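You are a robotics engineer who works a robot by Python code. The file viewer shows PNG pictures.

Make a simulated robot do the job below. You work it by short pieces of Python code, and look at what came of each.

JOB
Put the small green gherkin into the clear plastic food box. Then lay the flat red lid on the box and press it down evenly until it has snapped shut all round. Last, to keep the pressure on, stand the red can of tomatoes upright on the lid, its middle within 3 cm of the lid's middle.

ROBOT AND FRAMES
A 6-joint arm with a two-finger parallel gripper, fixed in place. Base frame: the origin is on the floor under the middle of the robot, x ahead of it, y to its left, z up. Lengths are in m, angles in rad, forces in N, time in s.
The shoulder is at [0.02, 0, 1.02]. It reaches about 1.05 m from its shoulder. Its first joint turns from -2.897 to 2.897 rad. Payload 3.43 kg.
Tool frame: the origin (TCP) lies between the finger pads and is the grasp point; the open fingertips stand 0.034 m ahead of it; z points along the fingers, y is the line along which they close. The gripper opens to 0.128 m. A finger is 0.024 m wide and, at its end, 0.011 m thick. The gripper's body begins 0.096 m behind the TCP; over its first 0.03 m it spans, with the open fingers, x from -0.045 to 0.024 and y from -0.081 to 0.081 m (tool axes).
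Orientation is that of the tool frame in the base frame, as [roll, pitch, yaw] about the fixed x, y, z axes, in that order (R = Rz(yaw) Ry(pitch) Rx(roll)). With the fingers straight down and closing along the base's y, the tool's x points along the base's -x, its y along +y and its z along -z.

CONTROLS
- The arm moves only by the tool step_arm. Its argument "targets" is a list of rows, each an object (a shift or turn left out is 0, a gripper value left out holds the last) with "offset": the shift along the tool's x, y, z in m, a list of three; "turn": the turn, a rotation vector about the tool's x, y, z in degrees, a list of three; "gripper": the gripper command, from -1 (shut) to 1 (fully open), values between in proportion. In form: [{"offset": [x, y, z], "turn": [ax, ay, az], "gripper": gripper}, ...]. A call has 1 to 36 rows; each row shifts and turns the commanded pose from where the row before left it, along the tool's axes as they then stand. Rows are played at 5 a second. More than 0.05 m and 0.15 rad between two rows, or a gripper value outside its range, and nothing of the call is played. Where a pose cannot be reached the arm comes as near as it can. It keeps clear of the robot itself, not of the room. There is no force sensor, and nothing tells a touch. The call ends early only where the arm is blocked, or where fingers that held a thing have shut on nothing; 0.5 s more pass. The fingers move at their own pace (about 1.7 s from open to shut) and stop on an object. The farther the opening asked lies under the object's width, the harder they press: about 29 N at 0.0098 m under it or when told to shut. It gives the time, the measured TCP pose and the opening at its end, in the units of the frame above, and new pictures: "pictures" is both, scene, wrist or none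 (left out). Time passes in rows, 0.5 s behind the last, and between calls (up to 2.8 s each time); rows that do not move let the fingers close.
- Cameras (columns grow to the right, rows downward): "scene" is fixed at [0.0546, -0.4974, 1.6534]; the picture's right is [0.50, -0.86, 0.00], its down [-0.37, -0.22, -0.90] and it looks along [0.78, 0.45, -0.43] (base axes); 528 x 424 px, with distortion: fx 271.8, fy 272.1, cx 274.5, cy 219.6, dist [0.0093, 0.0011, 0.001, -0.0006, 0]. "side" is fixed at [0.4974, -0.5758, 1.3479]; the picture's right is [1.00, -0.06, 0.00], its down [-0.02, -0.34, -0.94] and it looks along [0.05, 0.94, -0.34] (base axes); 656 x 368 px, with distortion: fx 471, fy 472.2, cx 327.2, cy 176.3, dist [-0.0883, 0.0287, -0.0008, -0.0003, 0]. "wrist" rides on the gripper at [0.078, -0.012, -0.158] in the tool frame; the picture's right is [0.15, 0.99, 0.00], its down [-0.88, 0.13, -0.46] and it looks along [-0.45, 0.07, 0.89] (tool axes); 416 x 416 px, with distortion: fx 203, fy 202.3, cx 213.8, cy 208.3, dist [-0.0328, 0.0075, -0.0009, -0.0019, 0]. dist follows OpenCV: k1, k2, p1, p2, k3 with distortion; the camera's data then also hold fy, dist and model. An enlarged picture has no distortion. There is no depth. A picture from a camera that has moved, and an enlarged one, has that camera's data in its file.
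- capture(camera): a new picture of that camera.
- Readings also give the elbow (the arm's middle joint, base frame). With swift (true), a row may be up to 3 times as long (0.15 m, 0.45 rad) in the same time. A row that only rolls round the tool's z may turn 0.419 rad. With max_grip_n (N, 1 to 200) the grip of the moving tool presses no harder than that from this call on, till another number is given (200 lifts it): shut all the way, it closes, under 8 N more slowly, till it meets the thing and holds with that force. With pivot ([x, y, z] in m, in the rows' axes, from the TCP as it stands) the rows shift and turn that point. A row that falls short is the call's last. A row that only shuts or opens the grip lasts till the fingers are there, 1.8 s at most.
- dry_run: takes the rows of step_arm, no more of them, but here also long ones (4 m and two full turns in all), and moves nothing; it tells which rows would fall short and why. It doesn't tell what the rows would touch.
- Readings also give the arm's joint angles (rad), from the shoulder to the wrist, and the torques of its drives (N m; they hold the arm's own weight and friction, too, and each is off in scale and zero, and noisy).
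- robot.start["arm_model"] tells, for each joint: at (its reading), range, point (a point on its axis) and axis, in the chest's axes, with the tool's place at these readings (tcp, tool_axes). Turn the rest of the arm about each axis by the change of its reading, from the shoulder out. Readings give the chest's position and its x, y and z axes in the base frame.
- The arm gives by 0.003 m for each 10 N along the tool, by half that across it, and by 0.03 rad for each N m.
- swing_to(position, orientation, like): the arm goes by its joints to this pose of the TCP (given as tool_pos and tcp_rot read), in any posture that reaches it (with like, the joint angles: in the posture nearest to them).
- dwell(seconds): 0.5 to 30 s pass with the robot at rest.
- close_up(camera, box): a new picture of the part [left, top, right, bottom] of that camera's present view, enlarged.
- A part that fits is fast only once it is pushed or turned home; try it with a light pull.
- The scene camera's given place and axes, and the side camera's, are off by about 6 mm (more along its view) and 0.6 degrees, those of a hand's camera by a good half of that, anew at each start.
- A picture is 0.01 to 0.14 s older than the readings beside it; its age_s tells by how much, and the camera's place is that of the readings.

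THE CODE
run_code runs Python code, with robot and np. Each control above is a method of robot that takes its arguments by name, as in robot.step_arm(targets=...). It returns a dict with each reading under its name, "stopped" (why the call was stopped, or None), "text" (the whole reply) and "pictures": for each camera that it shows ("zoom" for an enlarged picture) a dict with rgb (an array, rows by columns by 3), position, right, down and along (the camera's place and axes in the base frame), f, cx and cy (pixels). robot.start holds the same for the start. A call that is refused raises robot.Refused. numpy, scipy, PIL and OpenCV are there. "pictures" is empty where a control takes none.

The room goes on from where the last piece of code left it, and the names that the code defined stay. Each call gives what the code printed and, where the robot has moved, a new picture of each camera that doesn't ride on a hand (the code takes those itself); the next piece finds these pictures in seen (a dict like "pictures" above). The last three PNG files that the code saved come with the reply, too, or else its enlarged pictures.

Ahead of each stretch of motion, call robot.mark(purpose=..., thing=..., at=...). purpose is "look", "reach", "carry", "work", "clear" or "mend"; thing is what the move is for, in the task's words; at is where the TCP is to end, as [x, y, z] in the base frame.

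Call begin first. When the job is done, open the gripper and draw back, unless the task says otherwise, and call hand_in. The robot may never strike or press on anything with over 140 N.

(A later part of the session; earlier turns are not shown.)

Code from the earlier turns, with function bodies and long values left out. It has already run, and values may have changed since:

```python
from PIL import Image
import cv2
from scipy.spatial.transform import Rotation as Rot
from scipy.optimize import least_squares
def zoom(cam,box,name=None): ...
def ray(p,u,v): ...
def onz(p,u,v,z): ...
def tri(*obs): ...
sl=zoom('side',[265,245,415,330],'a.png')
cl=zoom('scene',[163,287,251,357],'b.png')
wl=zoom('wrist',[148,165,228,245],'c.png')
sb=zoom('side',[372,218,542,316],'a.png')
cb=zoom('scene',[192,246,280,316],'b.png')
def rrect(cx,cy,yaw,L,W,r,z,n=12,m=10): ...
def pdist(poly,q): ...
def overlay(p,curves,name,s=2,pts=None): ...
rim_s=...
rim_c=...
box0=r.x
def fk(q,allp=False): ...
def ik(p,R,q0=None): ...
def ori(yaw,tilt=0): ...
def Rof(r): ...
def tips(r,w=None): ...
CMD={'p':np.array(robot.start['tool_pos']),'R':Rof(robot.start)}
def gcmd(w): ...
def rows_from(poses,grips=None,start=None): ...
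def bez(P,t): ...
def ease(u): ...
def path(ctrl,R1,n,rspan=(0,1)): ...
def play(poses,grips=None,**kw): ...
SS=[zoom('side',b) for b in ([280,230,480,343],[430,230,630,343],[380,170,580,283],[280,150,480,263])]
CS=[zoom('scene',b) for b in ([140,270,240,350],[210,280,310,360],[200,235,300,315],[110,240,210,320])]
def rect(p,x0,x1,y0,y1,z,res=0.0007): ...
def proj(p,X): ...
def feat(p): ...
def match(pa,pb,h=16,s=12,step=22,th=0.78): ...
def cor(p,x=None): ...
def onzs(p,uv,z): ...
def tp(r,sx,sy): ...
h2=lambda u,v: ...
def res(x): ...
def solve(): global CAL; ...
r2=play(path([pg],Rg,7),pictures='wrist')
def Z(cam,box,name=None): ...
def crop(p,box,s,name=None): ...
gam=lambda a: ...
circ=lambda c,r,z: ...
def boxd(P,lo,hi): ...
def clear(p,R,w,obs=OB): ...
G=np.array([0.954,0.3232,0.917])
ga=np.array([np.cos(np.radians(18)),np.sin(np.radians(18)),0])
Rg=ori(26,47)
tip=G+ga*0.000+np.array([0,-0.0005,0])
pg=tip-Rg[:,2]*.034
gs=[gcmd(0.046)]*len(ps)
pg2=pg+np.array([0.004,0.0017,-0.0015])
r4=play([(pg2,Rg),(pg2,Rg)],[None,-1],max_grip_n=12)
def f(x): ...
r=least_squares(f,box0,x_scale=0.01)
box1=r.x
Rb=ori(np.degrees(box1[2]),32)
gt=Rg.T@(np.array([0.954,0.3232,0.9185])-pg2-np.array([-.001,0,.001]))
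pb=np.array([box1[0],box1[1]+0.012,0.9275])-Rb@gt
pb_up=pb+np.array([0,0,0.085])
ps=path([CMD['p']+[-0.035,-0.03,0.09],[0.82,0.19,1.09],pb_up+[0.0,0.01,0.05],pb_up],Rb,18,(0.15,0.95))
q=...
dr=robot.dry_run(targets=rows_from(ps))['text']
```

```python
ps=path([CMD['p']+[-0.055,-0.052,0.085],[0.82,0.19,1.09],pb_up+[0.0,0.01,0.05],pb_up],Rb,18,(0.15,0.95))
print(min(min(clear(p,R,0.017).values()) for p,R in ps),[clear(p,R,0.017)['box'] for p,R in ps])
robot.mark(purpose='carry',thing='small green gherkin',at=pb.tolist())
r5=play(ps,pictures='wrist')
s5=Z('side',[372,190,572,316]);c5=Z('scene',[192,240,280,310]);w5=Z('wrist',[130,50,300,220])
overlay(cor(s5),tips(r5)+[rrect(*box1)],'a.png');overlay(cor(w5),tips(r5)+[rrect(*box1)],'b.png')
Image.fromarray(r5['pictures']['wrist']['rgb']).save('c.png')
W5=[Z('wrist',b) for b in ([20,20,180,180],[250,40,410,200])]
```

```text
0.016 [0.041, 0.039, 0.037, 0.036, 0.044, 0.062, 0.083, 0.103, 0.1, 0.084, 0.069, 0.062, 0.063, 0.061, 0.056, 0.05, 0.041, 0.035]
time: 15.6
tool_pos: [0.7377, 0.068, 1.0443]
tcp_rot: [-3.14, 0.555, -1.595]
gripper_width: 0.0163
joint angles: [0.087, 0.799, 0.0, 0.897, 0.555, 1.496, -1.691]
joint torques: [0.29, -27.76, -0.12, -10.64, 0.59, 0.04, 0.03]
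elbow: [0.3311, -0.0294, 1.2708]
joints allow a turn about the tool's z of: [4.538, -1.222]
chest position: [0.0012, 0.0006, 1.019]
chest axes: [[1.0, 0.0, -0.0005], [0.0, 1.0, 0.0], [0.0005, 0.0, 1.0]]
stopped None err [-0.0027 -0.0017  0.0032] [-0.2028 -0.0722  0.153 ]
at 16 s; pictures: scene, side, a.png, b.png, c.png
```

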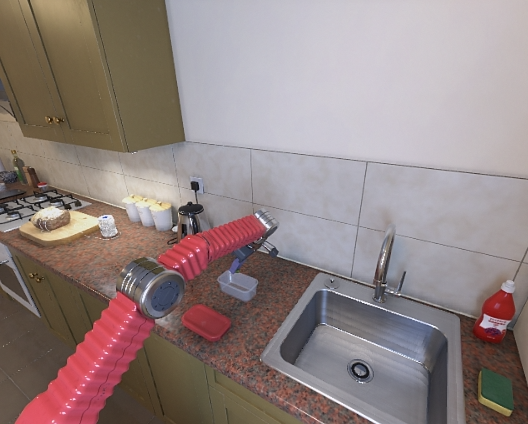

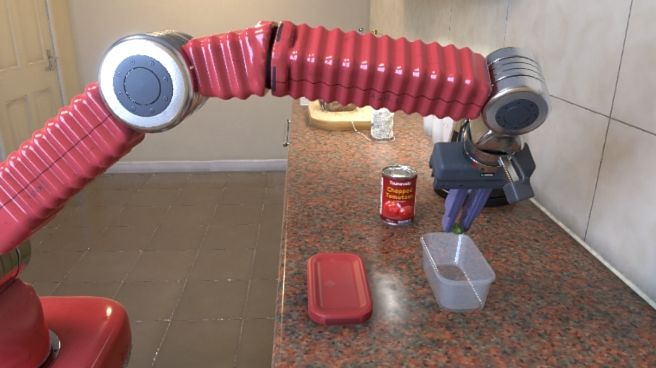

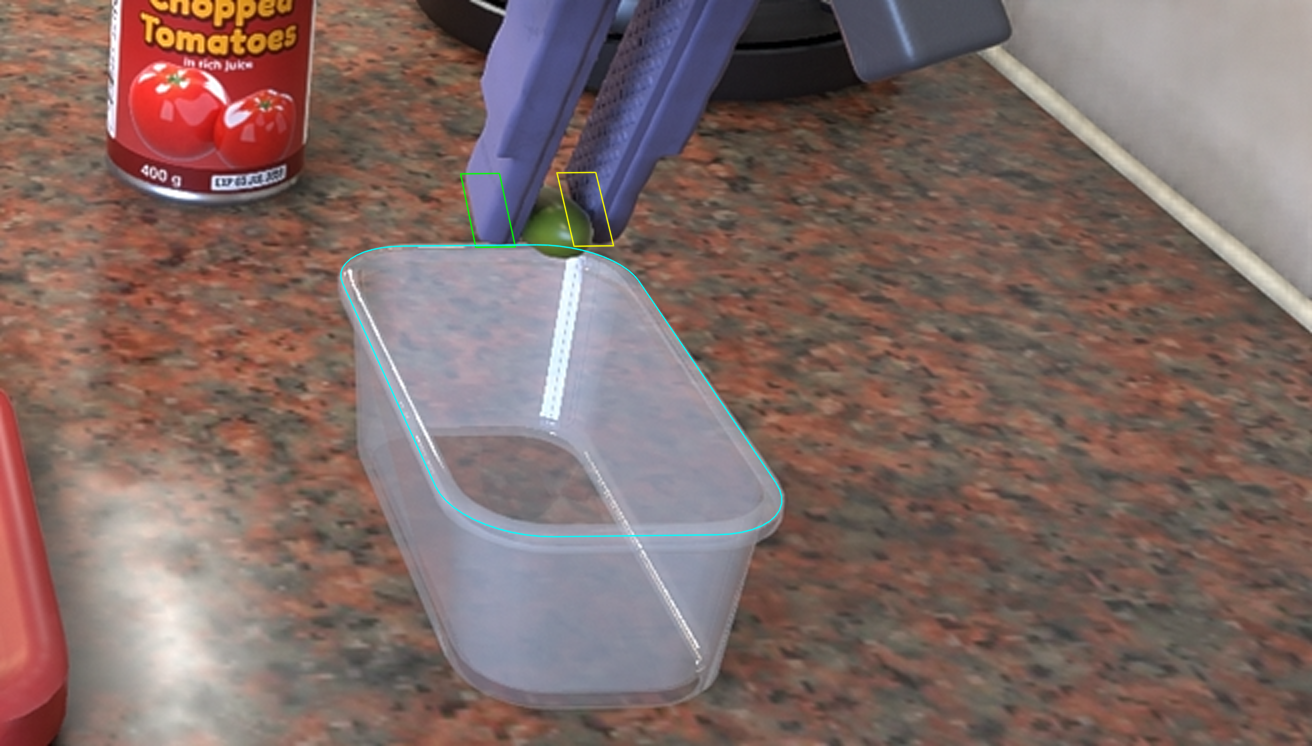

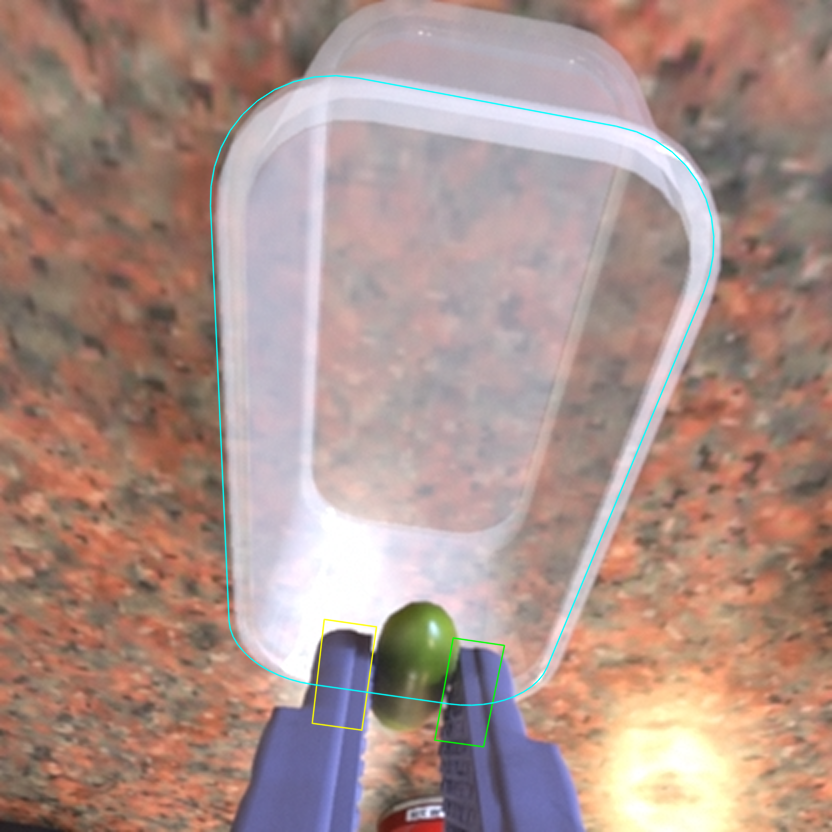

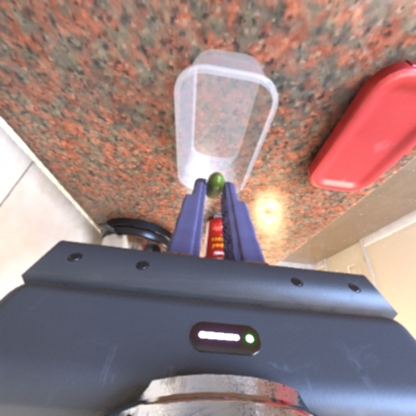

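```python
CMD['p']=CMD['p']+np.array([-0.0012,0,0.0016])
pb=np.array([box1[0]-0.0005,box1[1]+0.008,0.9272])-Rb@gt
robot.mark(purpose='carry',thing='small green gherkin',at=pb.tolist())
ps=path([pb],Rb,7)+[(pb,Rb)]
r6=play(ps,[None]*7+[gcmd(0.029)],pictures='wrist')
s6=Z('side',[372,218,542,316],'a.png');w6=Z('wrist',[120,90,320,290],'b.png');c6=Z('scene',[192,246,280,316],'c.png')
```

```text
time: 17.7
tool_pos: [0.7398, 0.0664, 0.9544]
tcp_rot: [-3.141, 0.555, -1.597]
gripper_width: 0.0293
joint angles: [0.093, 0.843, 0.0, 1.038, 0.571, 1.342, -1.794]
joint torques: [-0.06, -28.36, -0.31, -9.8, 0.58, 0.14, 0.0]
elbow: [0.3428, -0.0287, 1.2557]
joints allow a turn about the tool's z of: [4.712, -1.222]
chest position: [0.0012, 0.0006, 1.019]
chest axes: [[1.0, 0.0, -0.0005], [0.0, 1.0, 0.0], [0.0005, 0.0, 1.0]]
stopped None err [-0.0001  0.0007 -0.0014] [-0.2015 -0.0234  0.0686]
at 18 s; pictures: scene, side, a.png, b.png, c.png
```

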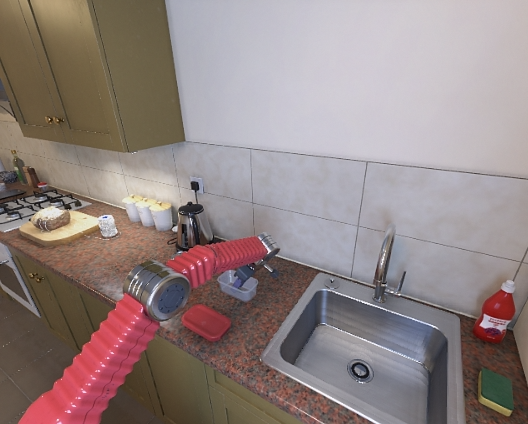

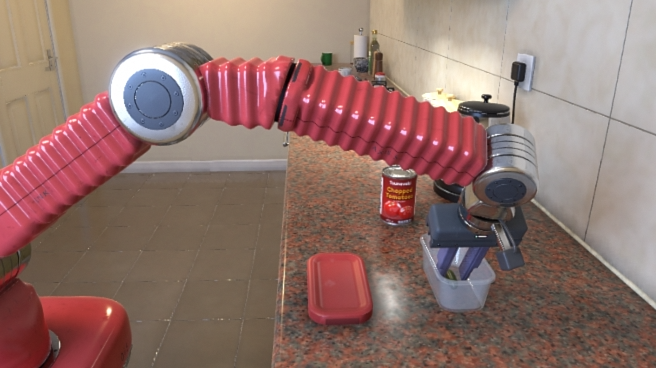

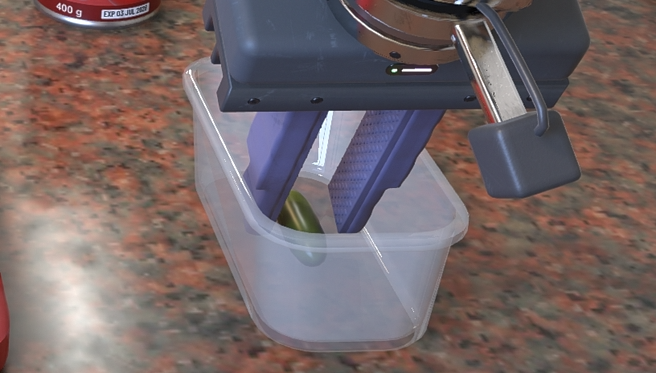

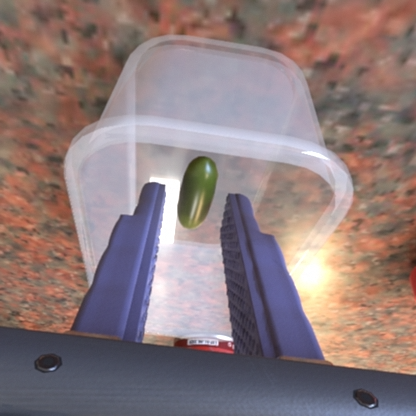

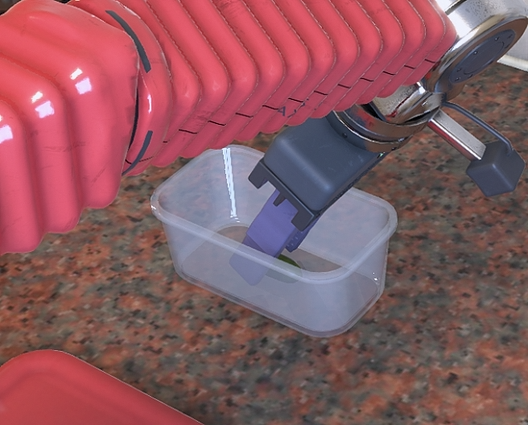

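```python
sl2=Z('side',[265,245,415,330]);cl2=Z('scene',[163,287,251,357])
def redmask(p,seed):
    a=cv2.GaussianBlur(p['rgb'],(0,0),0.7).astype(float)
    hsv=cv2.cvtColor(a.astype(np.uint8),cv2.COLOR_RGB2HSV_FULL).astype(float)
    hull=cv2.convexHull(proj(cor(p),seed).astype(np.float32))[:,0]
    m=np.zeros(a.shape[:2],np.uint8);cv2.fillConvexPoly(m,np.round(hull).astype(np.int32),1)
    k=lambda n:cv2.getStructuringElement(cv2.MORPH_ELLIPSE,(2*n+1,2*n+1))
    g=np.full(m.shape,cv2.GC_BGD,np.uint8);g[cv2.dilate(m,k(14))>0]=cv2.GC_PR_BGD;g[m>0]=cv2.GC_PR_FGD;g[cv2.erode(m,k(16))>0]=cv2.GC_FGD
    cv2.grabCut(np.ascontiguousarray(p['rgb']),g,None,np.zeros((1,65)),np.zeros((1,65)),4,cv2.GC_INIT_WITH_MASK)
    mm=((g==1)|(g==3)).astype(np.uint8)
    c=max(cv2.findContours(mm,cv2.RETR_EXTERNAL,cv2.CHAIN_APPROX_NONE)[0],key=len)[:,0]
    return c[::8].astype(float)
def lidpts(x,sh):
    L,W,r,h,ins,h2_=sh
    loc=[rrect(0,0,0,L,W,r,0),rrect(0,0,0,L,W,r,h),rrect(0,0,0,L-2*ins,W-2*ins,r-ins,h+h2_)]
    R=Rot.from_euler('xy',x[4:6]).as_matrix()@Rot.from_euler('z',x[3]).as_matrix()
    return [l@R.T+x[:3] for l in loc]
def silres(p,P,c):
    hull=cv2.convexHull(proj(cor(p),P).astype(np.float32),returnPoints=False)[:,0]
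    q=proj(cor(p),P)[hull];e=np.roll(q,-1,0)-q;n=np.c_[e[:,1],-e[:,0]];n/=np.linalg.norm(n,axis=1)[:,None]+1e-12
    if ((q-q.mean(0))*n).sum()<0:n=-n
    return ((c[:,None,:]-q[None])*n[None]).sum(2).max(1)+0.5
x0=np.array([.545,.065,.91,np.radians(88),0,0]);sh0=[.166,.095,.026,.018,.003,.003]
vs=[sl2,cl2,wl];cs=[redmask(p,np.vstack(lidpts(x0,sh0))) for p in vs]
def f(y):
    P=np.vstack(lidpts(np.array([y[0],y[1],.91,y[2],0,0]),[*y[3:7],.003,.003]))
    return np.concatenate([silres(p,P,c) for p,c in zip(vs,cs)])
r=least_squares(f,[.545,.065,np.radians(88),.166,.095,.026,.018],loss='soft_l1',x_scale=.01,diff_step=1e-4);y=r.x;print(y,np.degrees(y[2]),np.median(abs(r.fun)))
lid0=np.array([y[0],y[1],.91,y[2],0,0]);SH=[*y[3:7],.003,.003]
for p,c,n in zip(vs,cs,'abc'):overlay(cor(p),lidpts(lid0,SH),n+'.png',pts=c)
```

```text
[0.5502 0.0696 1.5439 0.1697 0.0942 0.0271 0.0215] 88.45996836452369 1.6916594122483148
at 18 s; pictures: a.png, b.png, c.png
```

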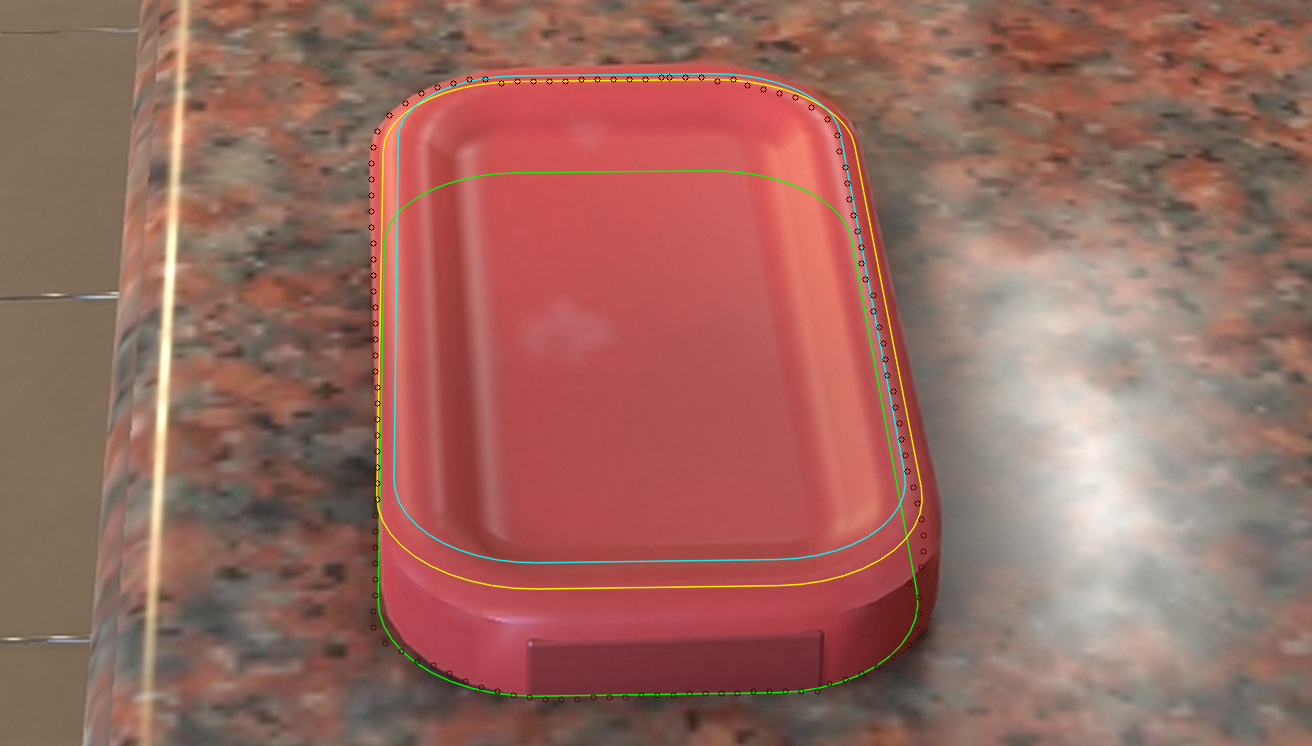

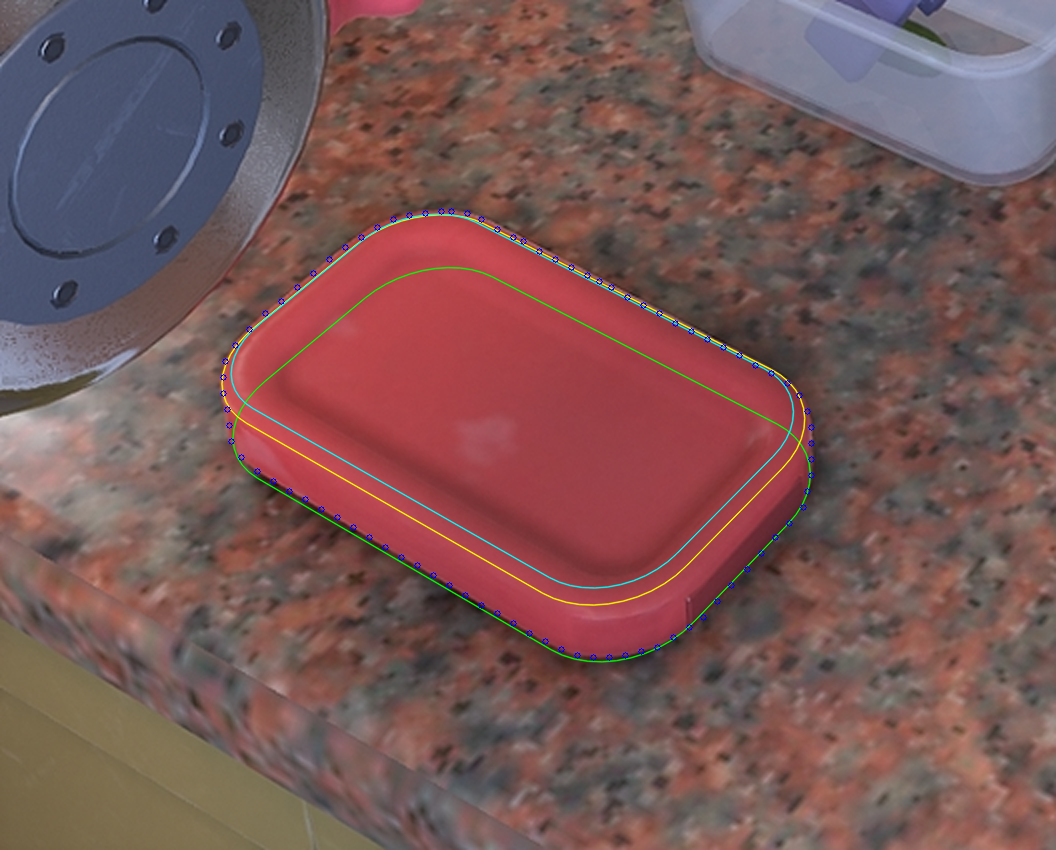

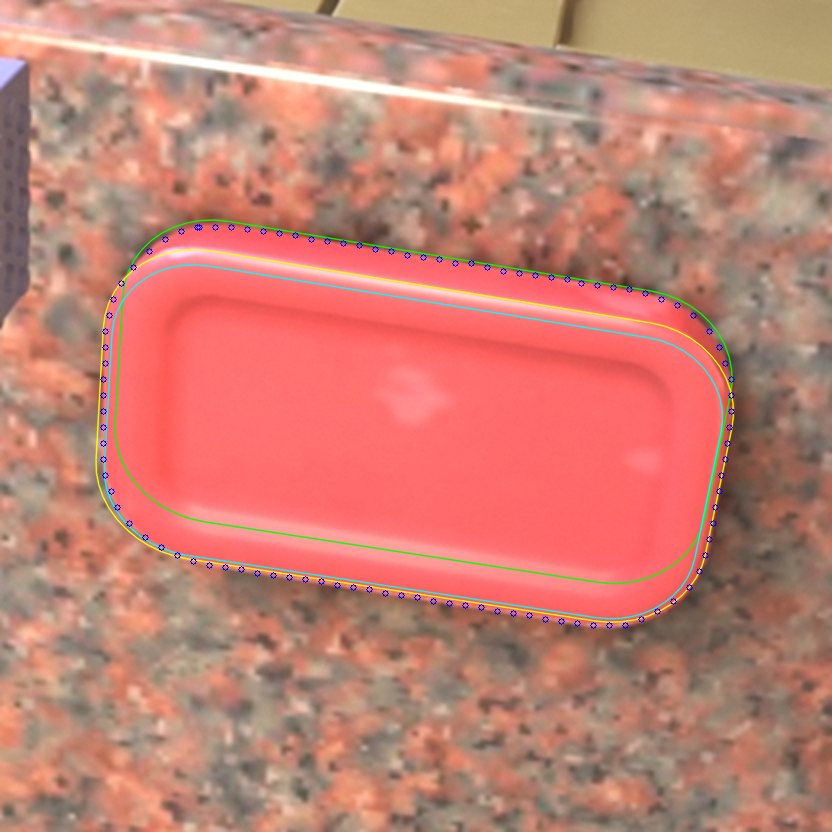

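```python
from scipy.ndimage import map_coordinates, gaussian_filter1d
def edges(p,P,rng=10,step=7,skip=None):
    Q=proj(cor(p),P);q=Q[cv2.convexHull(Q.astype(np.float32),returnPoints=False)[:,0]]
    q=np.vstack([q,q[:1]]);s=np.r_[0,np.cumsum(np.linalg.norm(np.diff(q,axis=0),axis=1))]
    at=lambda t:np.array([np.interp(t%s[-1],s,q[:,0]),np.interp(t%s[-1],s,q[:,1])])
    a=p['rgb'].astype(float);F=(a[...,0]-a[...,1]+0.8*(a[...,2]-a[...,1]))/(a.sum(2)+120)
    out=[];ds=np.arange(-rng,rng+.01,.5);h,w=F.shape
    for t in np.arange(0,s[-1],step):
        c=at(t);e=at(t+3)-at(t-3);e/=np.linalg.norm(e);n=np.array([e[1],-e[0]])
        if n@(c-q.mean(0))<0:n=-n
        if not(rng<c[0]<w-rng and rng<c[1]<h-rng):continue
        if skip is not None and skip[int(c[1]),int(c[0])]:continue
        pr=np.mean([map_coordinates(F,(c+k*e+ds[:,None]*n)[:,::-1].T,order=1) for k in range(-3,4)],0)
        g=-gaussian_filter1d(pr,1.6,order=1);i=g.argmax()
        if 1<i<len(ds)-2 and g[i]>0.004:out.append(c+(ds[i]-0.5)*n)
    return np.array(out)
y=np.r_[y,.004,.004];y[4]=.098;y[6]=.018
for it,rng in enumerate((12,8,6)):
    lid0=np.array([y[0],y[1],.91,y[2],0,0]);SH=list(y[3:9])
    cs=[edges(p,np.vstack(lidpts(lid0,SH)),rng) for p in vs]
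    def f(y):
        P=np.vstack(lidpts(np.array([y[0],y[1],.91,y[2],0,0]),y[3:9]))
        return np.concatenate([silres(p,P,c)*w for p,c,w in zip(vs,cs,(1,1,.4))]+[(y[7:9]-.004)/.001])
    r=least_squares(f,y,loss='soft_l1',x_scale=.01,diff_step=1e-4);y=r.x;print(y,np.degrees(y[2]),np.median(abs(r.fun)))
lid0=np.array([y[0],y[1],.91,y[2],0,0]);SH=list(y[3:9])
for p,c,n in zip(vs,cs,'ab'):overlay(cor(p),lidpts(lid0,SH),n+'.png',pts=c)
print('spot',tri((cor(sl),283,166),(cor(cl),243,219),(cor(wl),206,198)))
```

```text
[0.5511 0.0704 1.5583 0.172  0.097  0.0301 0.0194 0.0048 0.007 ] 89.28202227672364 0.5689947013818547
[0.5511 0.0703 1.5585 0.1719 0.097  0.0301 0.0196 0.0052 0.0072] 89.29666554268849 0.5449562821619898
[0.5511 0.0703 1.5586 0.1719 0.097  0.0301 0.0196 0.0052 0.0073] 89.30389747592545 0.5350302985897197
spot (array([0.5378, 0.068 , 0.9271]), [0.0001, 0.0002, 0.0002])
at 18 s; pictures: a.png, b.png
```

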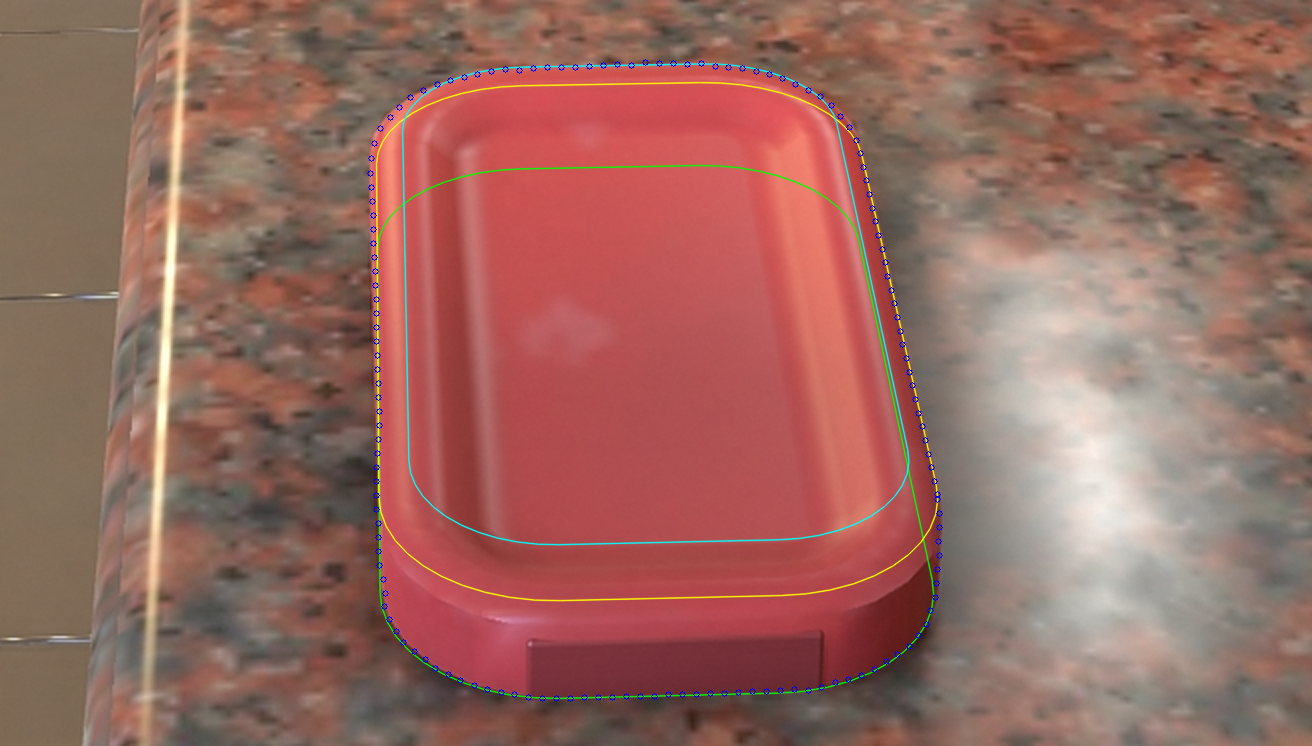

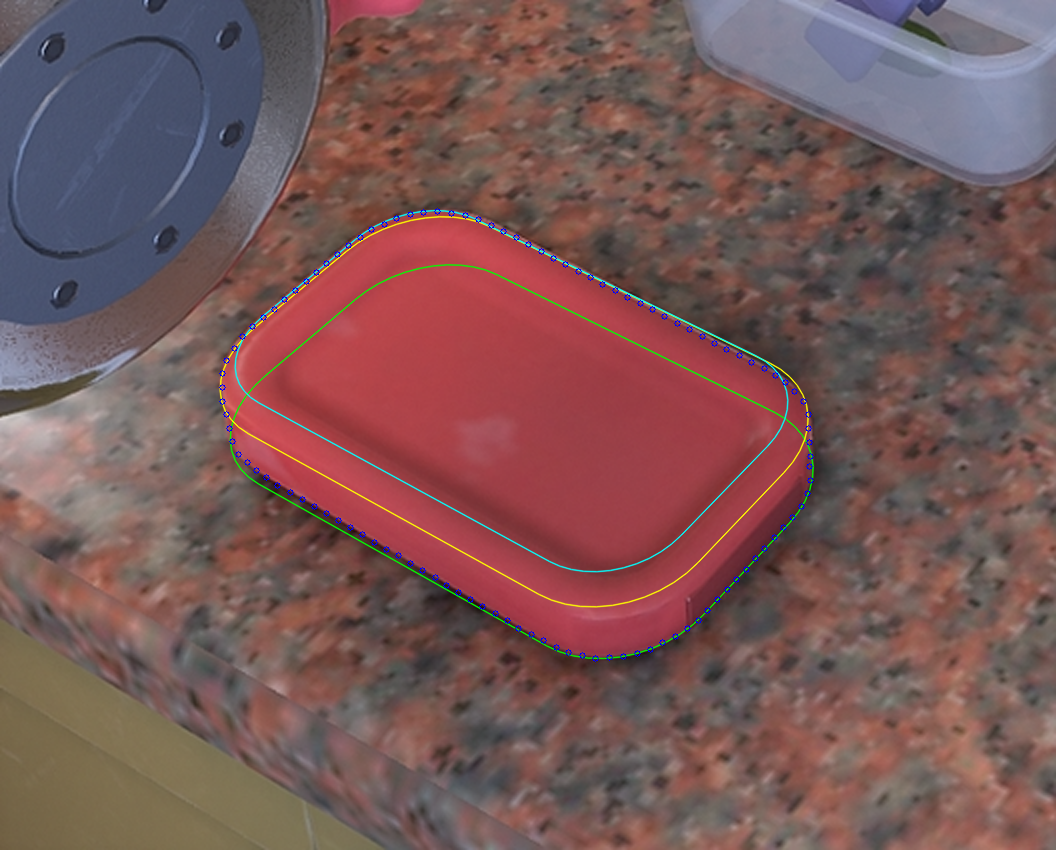

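```python
Rl=ori(89.0,0);pl=np.array([0.551,0.0705,0.913+0.034]);pl_up=pl+[0,0,0.045]
ps=path([CMD['p']+[0,-0.01,0.13],[0.73,0.062,1.10],[0.55,0.0705,1.10],pl_up],Rl,18,(0.15,0.85))
gs=[None if (i<9 and (p+R[:,2]*.034)[2]<0.985) else 1 for i,(p,R) in enumerate(ps)]
for (p,R),g in zip(ps,gs):print(p,g,clear(p,R,0.03 if g is None else .128)['box'])
print(robot.dry_run(targets=rows_from(ps,gs))['text'])
robot.mark(purpose='reach',thing='flat red lid',at=pl.tolist())
r7=play(ps,gs,pictures='wrist')
w7=Z('wrist',[110,50,320,260],'a.png');s7=Z('side',[255,225,425,330],'b.png');c7=Z('scene',[163,287,251,357])
sb7=Z('side',[385,222,535,316],'c.png');cb7=Z('scene',[192,246,280,316]);w7b=Z('wrist',[0,40,200,240])
```

```text
[0.7399 0.0651 0.963 ] None 0.009
[0.7398 0.0643 0.9737] None 0.009
[0.7395 0.0634 0.9877] None 0.009
[0.7385 0.0624 1.0047] None 0.009
[0.7358 0.0615 1.0243] 1 0.021
[0.7294 0.0609 1.0453] 1 0.036
[0.7158 0.0612 1.0646] 1 0.054
[0.6943 0.0623 1.077 ] 1 0.066
[0.6692 0.0638 1.0813] 1 0.077
[0.6437 0.0653 1.0797] 1 0.07
[0.6195 0.0668 1.0739] 1 0.064
[0.5977 0.068  1.0645] 1 0.057
[0.5794 0.069  1.0521] 1 0.054
[0.5658 0.0697 1.0379] 1 0.054
[0.5572 0.0702 1.0232] 1 0.056
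[0.5528 0.0704 1.0099] 1 0.058
[0.5512 0.0705 0.9993] 1 0.06
[0.551  0.0705 0.992 ] 1 0.06
every row is in reach
time: 21.7
tool_pos: [0.5507, 0.0685, 0.9936]
tcp_rot: [3.139, -0.001, -1.589]
gripper_width: 0.1281
joint angles: [-0.131, 0.305, 0.0, 1.724, 0.0, 1.114, -1.422]
joint torques: [0.48, -18.6, -0.14, -9.85, -0.02, 0.07, -0.05]
elbow: [0.1777, 0.023, 1.3856]
joints allow a turn about the tool's z of: [4.363, -1.571]
chest position: [0.001, 0.0006, 1.019]
chest axes: [[1.0, 0.0, -0.0004], [0.0, 1.0, 0.0], [0.0004, 0.0, 1.0]]
stopped None err [-0.0003 -0.002   0.0016] [-0.0546  0.1495 -0.0431]
at 22 s; pictures: scene, side, a.png, b.png, c.png
```

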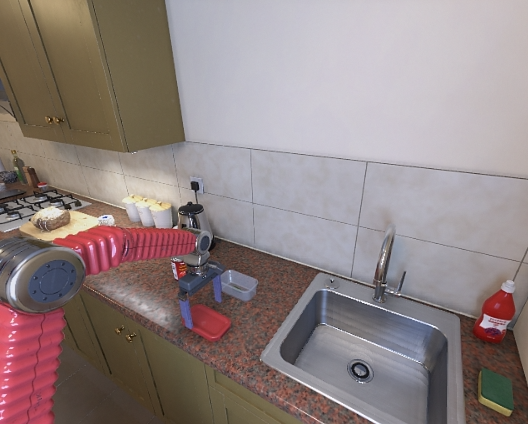

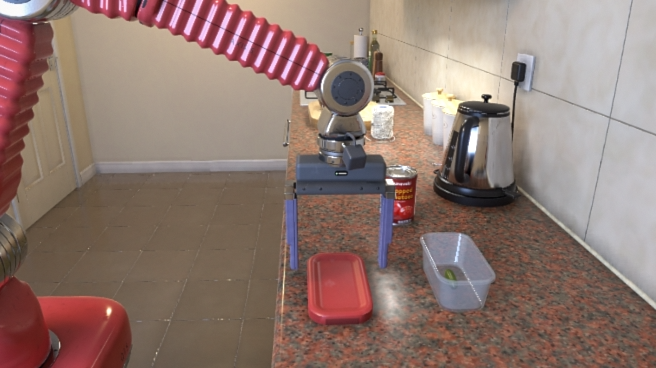

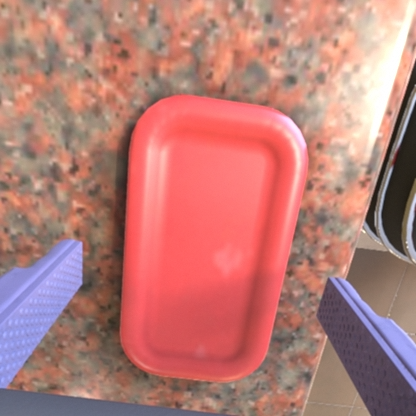

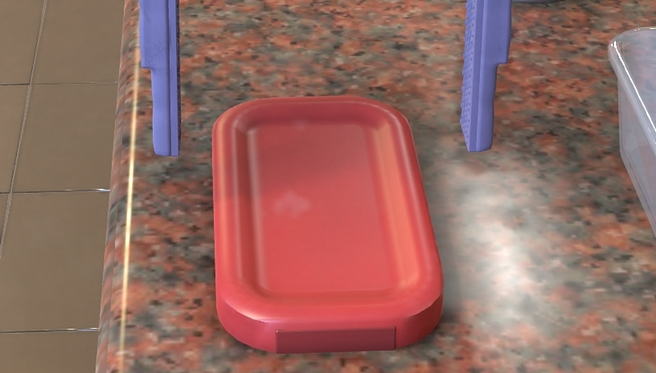

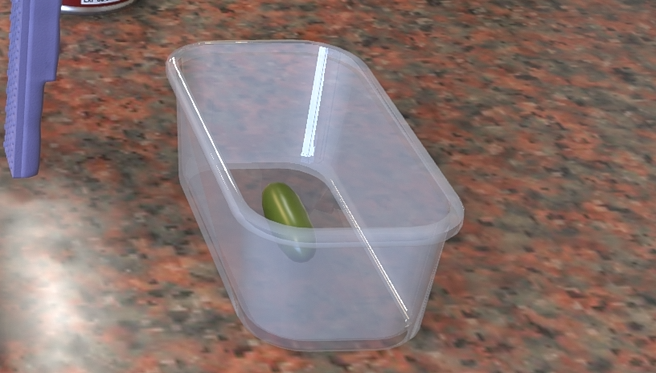

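```python
def lock(targets,helpers):
    # refine one wrist pose from the counter pattern; apply it to all pictures of that pose
    ms=[]
    for hview in helpers:
        for a in SS+CS:
            m=match(a,hview,th=0.8)
            if len(m):ms.append((hview,onzs(cor(a),m[:,:2],CAL[18]),m[:,2:]))
    def ap(p,x):
        q={a:b for a,b in p.items() if a!='F'};R=Rot.from_rotvec(x[3:]).as_matrix()
        q['position']=p['position']+x[:3]
        for k in('right','down','along'):q[k]=R@p[k]
        return q
    def f(x):return np.concatenate([(onzs(cor(ap(p,x)),uv,CAL[18])-X)[:,:2].ravel()/.0005 for p,X,uv in ms]+[x/np.r_[[.002]*3,[.003]*3]])
    r=least_squares(f,np.zeros(6),loss='cauchy',x_scale=.01);print('lock',len(r.fun)//2,r.x,np.median(abs(r.fun)))
    return [ap(p,r.x) for p in targets]
w7c,w7bc=lock([w7,w7b],[w7,w7b]);w5c,=lock([w5],W5+[w5])
def lidpts(x,sh):
    L,W,r,h,ins,h2_,tap,tab=sh
    loc=[rrect(0,0,0,L-2*tap,W-2*tap,r-tap,0),rrect(0,0,0,L,W,r,h),rrect(0,0,0,L-2*ins,W-2*ins,r-ins,h+h2_),
         np.array([[-L/2-tab,-.024,0],[-L/2-tab,.024,0],[-L/2-tab,.024,.012],[-L/2-tab,-.024,.012]])]
    R=Rot.from_euler('xy',x[4:6]).as_matrix()@Rot.from_euler('z',x[3]).as_matrix()
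    return [l@R.T+x[:3] for l in loc]
y=np.r_[y[:9],.001,.001];vs=[sl2,cl2,wl,w7c]
for it,rng in enumerate((8,6,5)):
    lid0=np.array([y[0],y[1],.91,y[2],0,0]);SH=list(y[3:])
    cs=[edges(p,np.vstack(lidpts(lid0,SH)),rng) for p in vs]
    def f(y):
        P=np.vstack(lidpts(np.array([y[0],y[1],.91,y[2],0,0]),y[3:]))
        return np.concatenate([silres(p,P,c)*w for p,c,w in zip(vs,cs,(1,1,.5,1))]+[(y[7:9]-.005)/.002,(y[9:]-.001)/.002])
    r=least_squares(f,y,loss='soft_l1',x_scale=.01);y=r.x;print(y,np.degrees(y[2]),np.median(abs(r.fun)))
lid0=np.array([y[0],y[1],.91,y[2],0,0]);SH=list(y[3:])
overlay(cor(w7c),lidpts(lid0,SH),'a.png',pts=cs[3]);overlay(cor(w5c),[rrect(*box1)],'b.png');overlay(cor(w7bc),[rrect(*box1)],'c.png')
```

```text
lock 114 [ 0.0005  0.0001  0.0001 -0.0023 -0.001  -0.001 ] 0.22425555206495584
lock 222 [ 0.0019  0.0003 -0.0003 -0.0026 -0.0013 -0.0009] 0.098840843119119
[ 0.5509  0.0704  1.5604  0.1723  0.0975  0.0289  0.0192  0.0049  0.0072
  0.0011 -0.0001] 89.40525930375416 0.6404744971239271
[ 0.5509  0.0704  1.5604  0.1723  0.0975  0.0288  0.0193  0.0048  0.007
  0.0011 -0.0001] 89.40419980991909 0.5125702804802998
[ 0.5509  0.0704  1.5604  0.1722  0.0975  0.0288  0.0194  0.0048  0.007
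  0.0011 -0.0001] 89.40702873742843 0.5137531227829815
at 22 s; pictures: a.png, b.png, c.png
```

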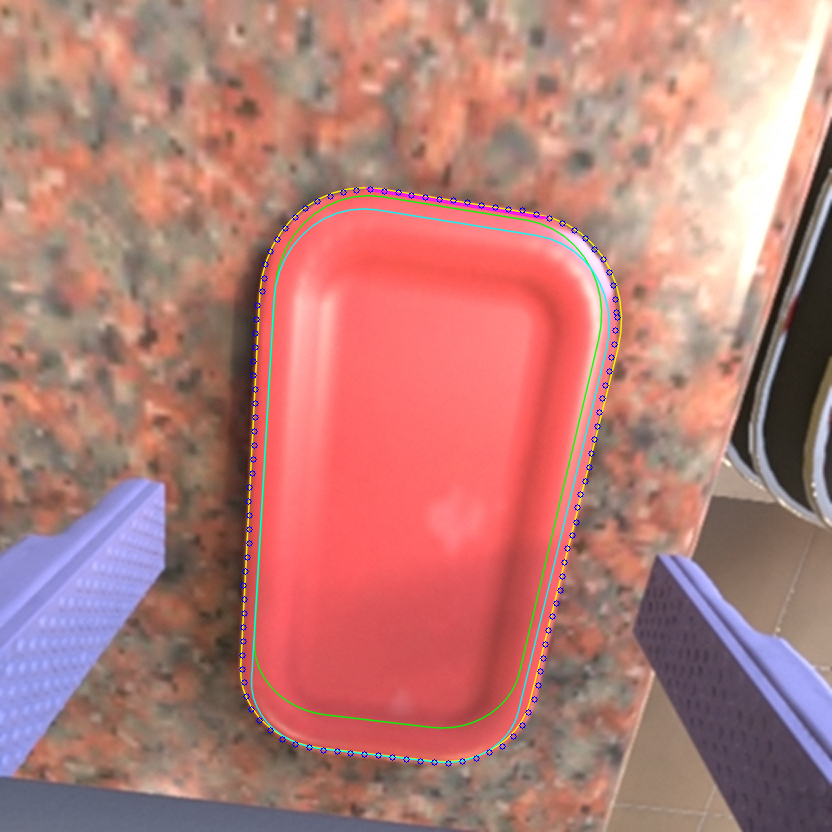

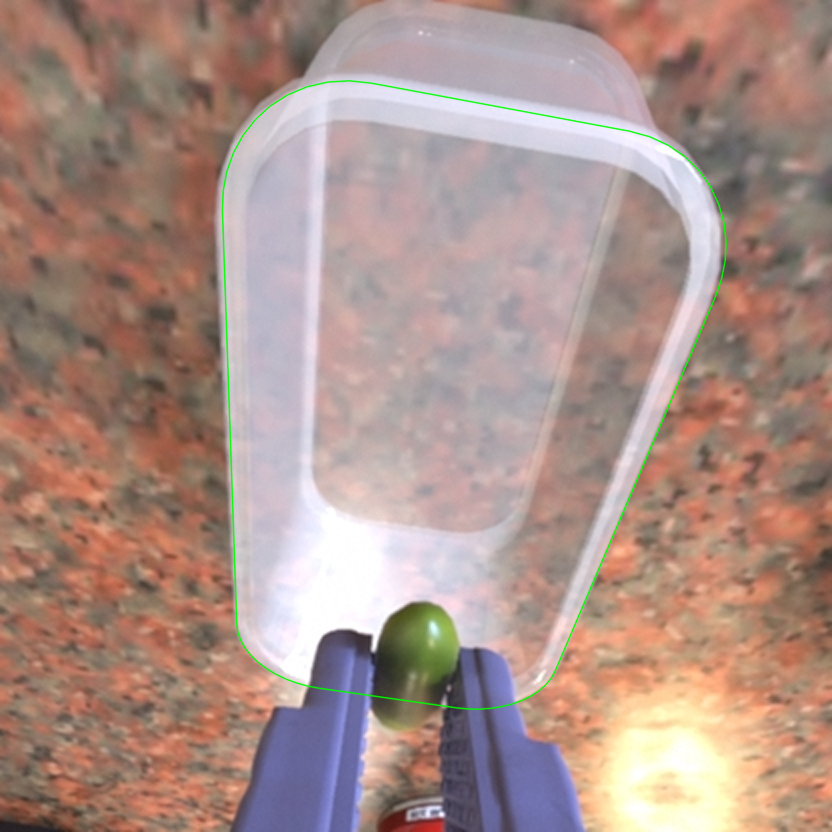

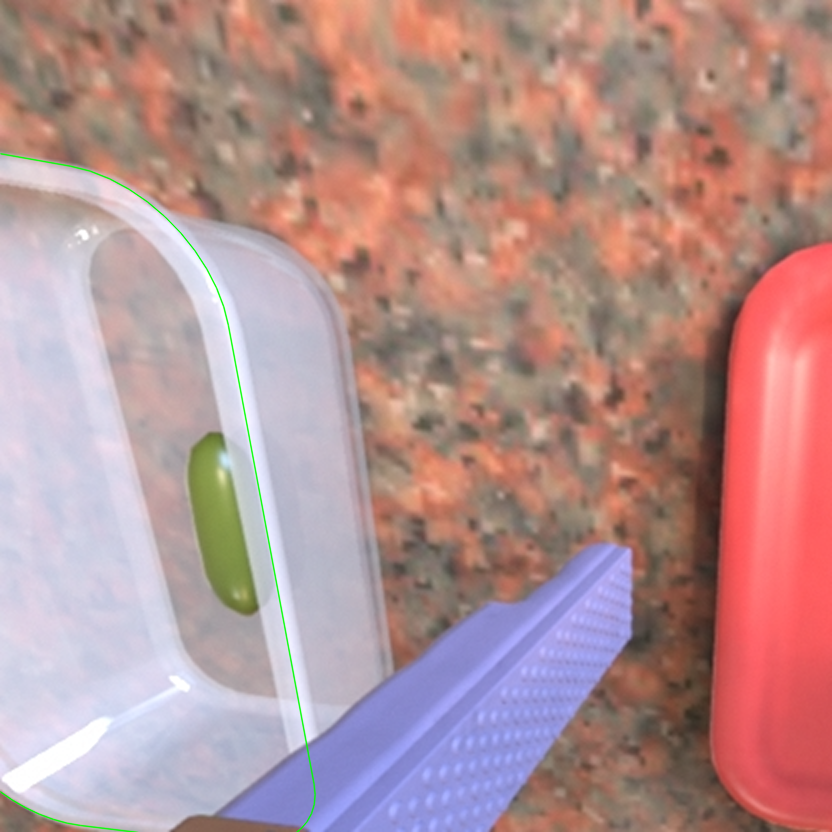

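```python
Rl=ori(89.4,0);pl=np.array([0.5509,0.0708,0.9125+0.034])
robot.mark(purpose='reach',thing='flat red lid',at=pl.tolist())
r8=play(path([pl],Rl,5),[gcmd(0.118)]*5)
s8=Z('side',[255,225,425,330]);w8=Z('wrist',[100,50,340,290])
overlay(cor(s8),lidpts(lid0,SH)[:2]+tips(r8),'a.png');overlay(cor(w8),lidpts(lid0,SH)[:2],'b.png')
```

```text
time: 23.4
tool_pos: [0.5496, 0.0688, 0.9469]
tcp_rot: [-3.141, 0.004, -1.58]
gripper_width: 0.1166
joint angles: [-0.129, 0.346, 0.0, 1.791, 0.003, 1.004, -1.435]
joint torques: [0.51, -19.09, -0.26, -9.12, 0.0, -0.05, -0.05]
elbow: [0.1876, 0.0205, 1.3805]
joints allow a turn about the tool's z of: [4.363, -1.571]
chest position: [0.0011, 0.0006, 1.019]
chest axes: [[1.0, 0.0, -0.0003], [0.0, 1.0, 0.0], [0.0003, 0.0, 1.0]]
stopped None err [-0.0013 -0.002   0.0004] [ 0.2288 -0.0362  0.0726]
at 23 s; pictures: scene, side, a.png, b.png
```

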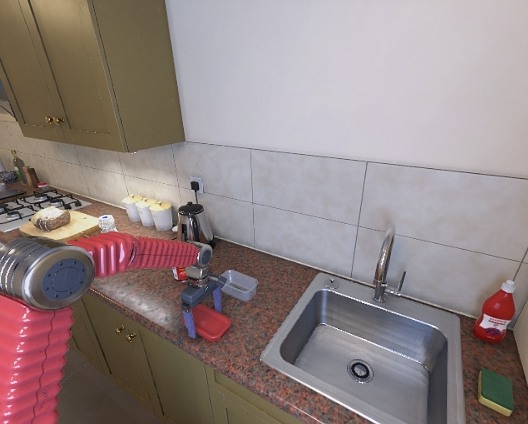

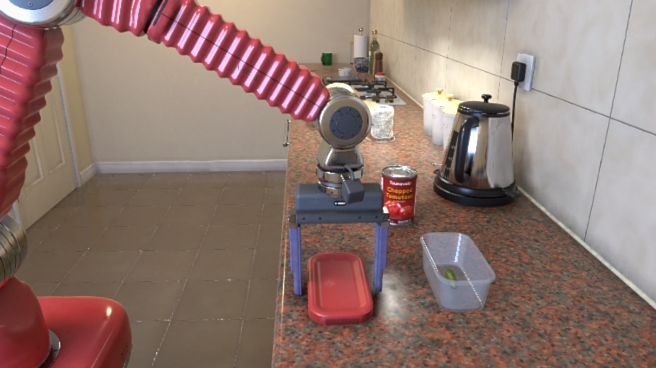

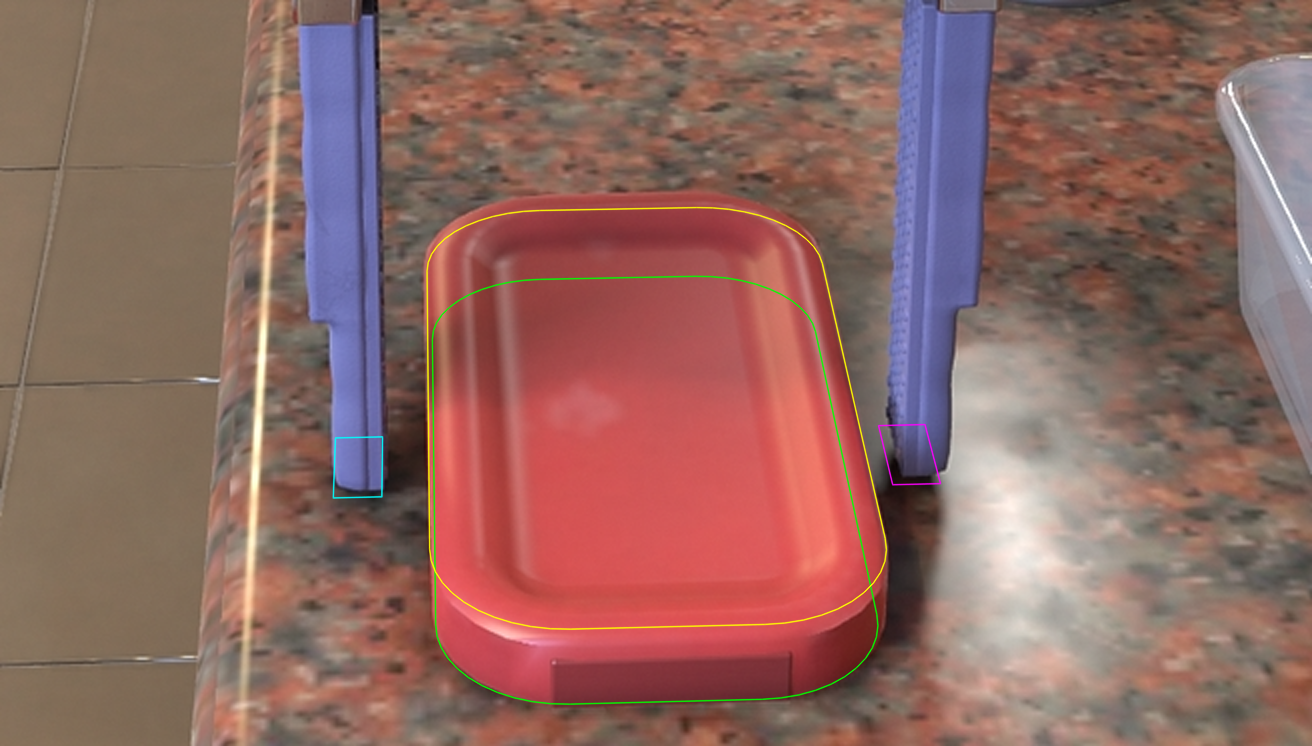

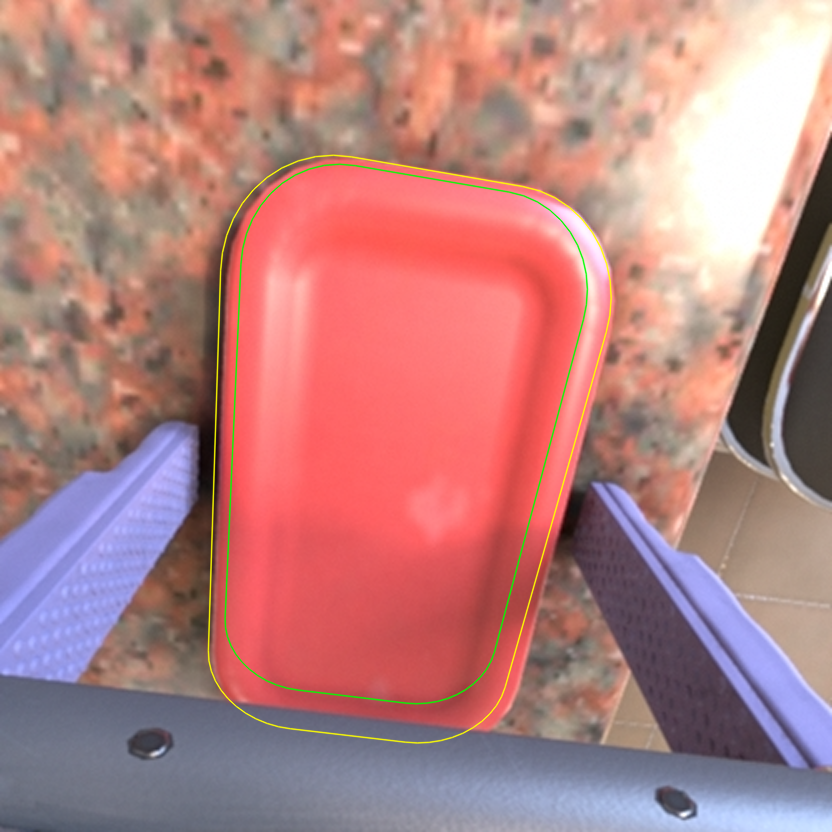

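```python
r9=play([(pl,Rl)],[-1],max_grip_n=22)
s9=Z('side',[255,225,425,330]);w9=Z('wrist',[100,50,340,290]);c9=Z('scene',[163,287,251,357])
def fmask(p,r,dil=8):
    m=np.zeros(p['rgb'].shape[:2],np.uint8);R=Rof(r);w=r['gripper_width']
    bx=[([-.013,w/2,-.096],[.013,w/2+.018,.034]),([-.013,-w/2-.018,-.096],[.013,-w/2,.034]),([-.045,-.064,-.13],[.024,.064,-.096])]
    for lo,hi in bx:
        c=np.array([[a,b,cc_] for a in(lo[0],hi[0]) for b in(lo[1],hi[1]) for cc_ in(lo[2],hi[2])])@R.T+r['tool_pos']
        cv2.fillConvexPoly(m,cv2.convexHull(np.round(proj(cor(p),c)).astype(np.int32)),1)
    return cv2.dilate(m,np.ones((2*dil+1,)*2,np.uint8))>0
def fitlid(vs,r,x0,free=(0,1,2,3,4,5),rngs=(12,8,5),wts=None):
    x=np.array(x0,float);free=list(free)
    for rng in rngs:
        cs=[edges(p,np.vstack(lidpts(x,SH)),rng,skip=fmask(p,r)) for p in vs]
        def f(z):
            xx=x.copy();xx[free]=z;P=np.vstack(lidpts(xx,SH))
            return np.concatenate([silres(p,P,c) for p,c in zip(vs,cs)])
        s=least_squares(f,x[free],loss='soft_l1',x_scale=.01);x[free]=s.x
    print('lid',x[:3],np.degrees(x[3:]),round(np.median(abs(s.fun)),2));return x,cs
l9,_=fitlid([s9,c9],r9,lid0);l9b,_=fitlid([sl2,cl2],r6,lid0)
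sil5=np.array([h2(*a) for a in [(217,215),(222,380),(228,520),(233,620),(721,255),(690,345),(640,465),(590,585),(553,670),(360,77),(470,97),(600,119),(250,110),(700,180)]])
sil_s=np.array([(215,55),(260,54),(310,54),(345,60),(372,73),(400,113),(430,157),(460,199),(468,217),(184,73),(193,62)],float)
def f(x):
    R=rrect(*x);P=np.vstack([R,R-[0,0,.004]])
    return np.r_[pdist(proj(cor(sb),R),rim_s),pdist(proj(cor(cb),R),rim_c),1.5*(silres(w5c,P,sil5)-.5)]
r=least_squares(f,box1,x_scale=0.01,loss='soft_l1');box2=r.x;print(box2,np.degrees(box2[2]),r.fun.std())
overlay(cor(sb7),[rrect(*box2)],'a.png');overlay(cor(cb7),[rrect(*box2)],'b.png');overlay(cor(s9),lidpts(l9,SH)[:2],'c.png')
```

```text
time: 24.9
tool_pos: [0.5498, 0.0693, 0.9469]
tcp_rot: [3.141, 0.004, -1.58]
gripper_width: 0.0971
joint angles: [-0.131, 0.347, 0.0, 1.787, 0.003, 1.005, -1.435]
joint torques: [0.42, -19.11, -0.19, -8.51, -0.01, 0.01, -0.12]
elbow: [0.1916, 0.0261, 1.3844]
joints allow a turn about the tool's z of: [4.363, -1.571]
chest position: [0.0011, 0.0006, 1.019]
chest axes: [[1.0, 0.0, -0.0004], [0.0, 1.0, 0.0], [0.0004, 0.0, 1.0]]
stopped None err [-0.0011 -0.0015  0.0004] [0.2295 0.0317 0.0727]
lid [0.5511 0.0704 0.9102] [88.7876  0.0437  0.2347] 0.5
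lid [0.5508 0.0701 0.9102] [89.3331  0.1132  0.3666] 0.51
[0.7414 0.0736 1.5447 0.1603 0.0898 0.0237 0.9696] 88.50642898710507 1.1043058463947801
at 25 s; pictures: scene, side, a.png, b.png, c.png
```

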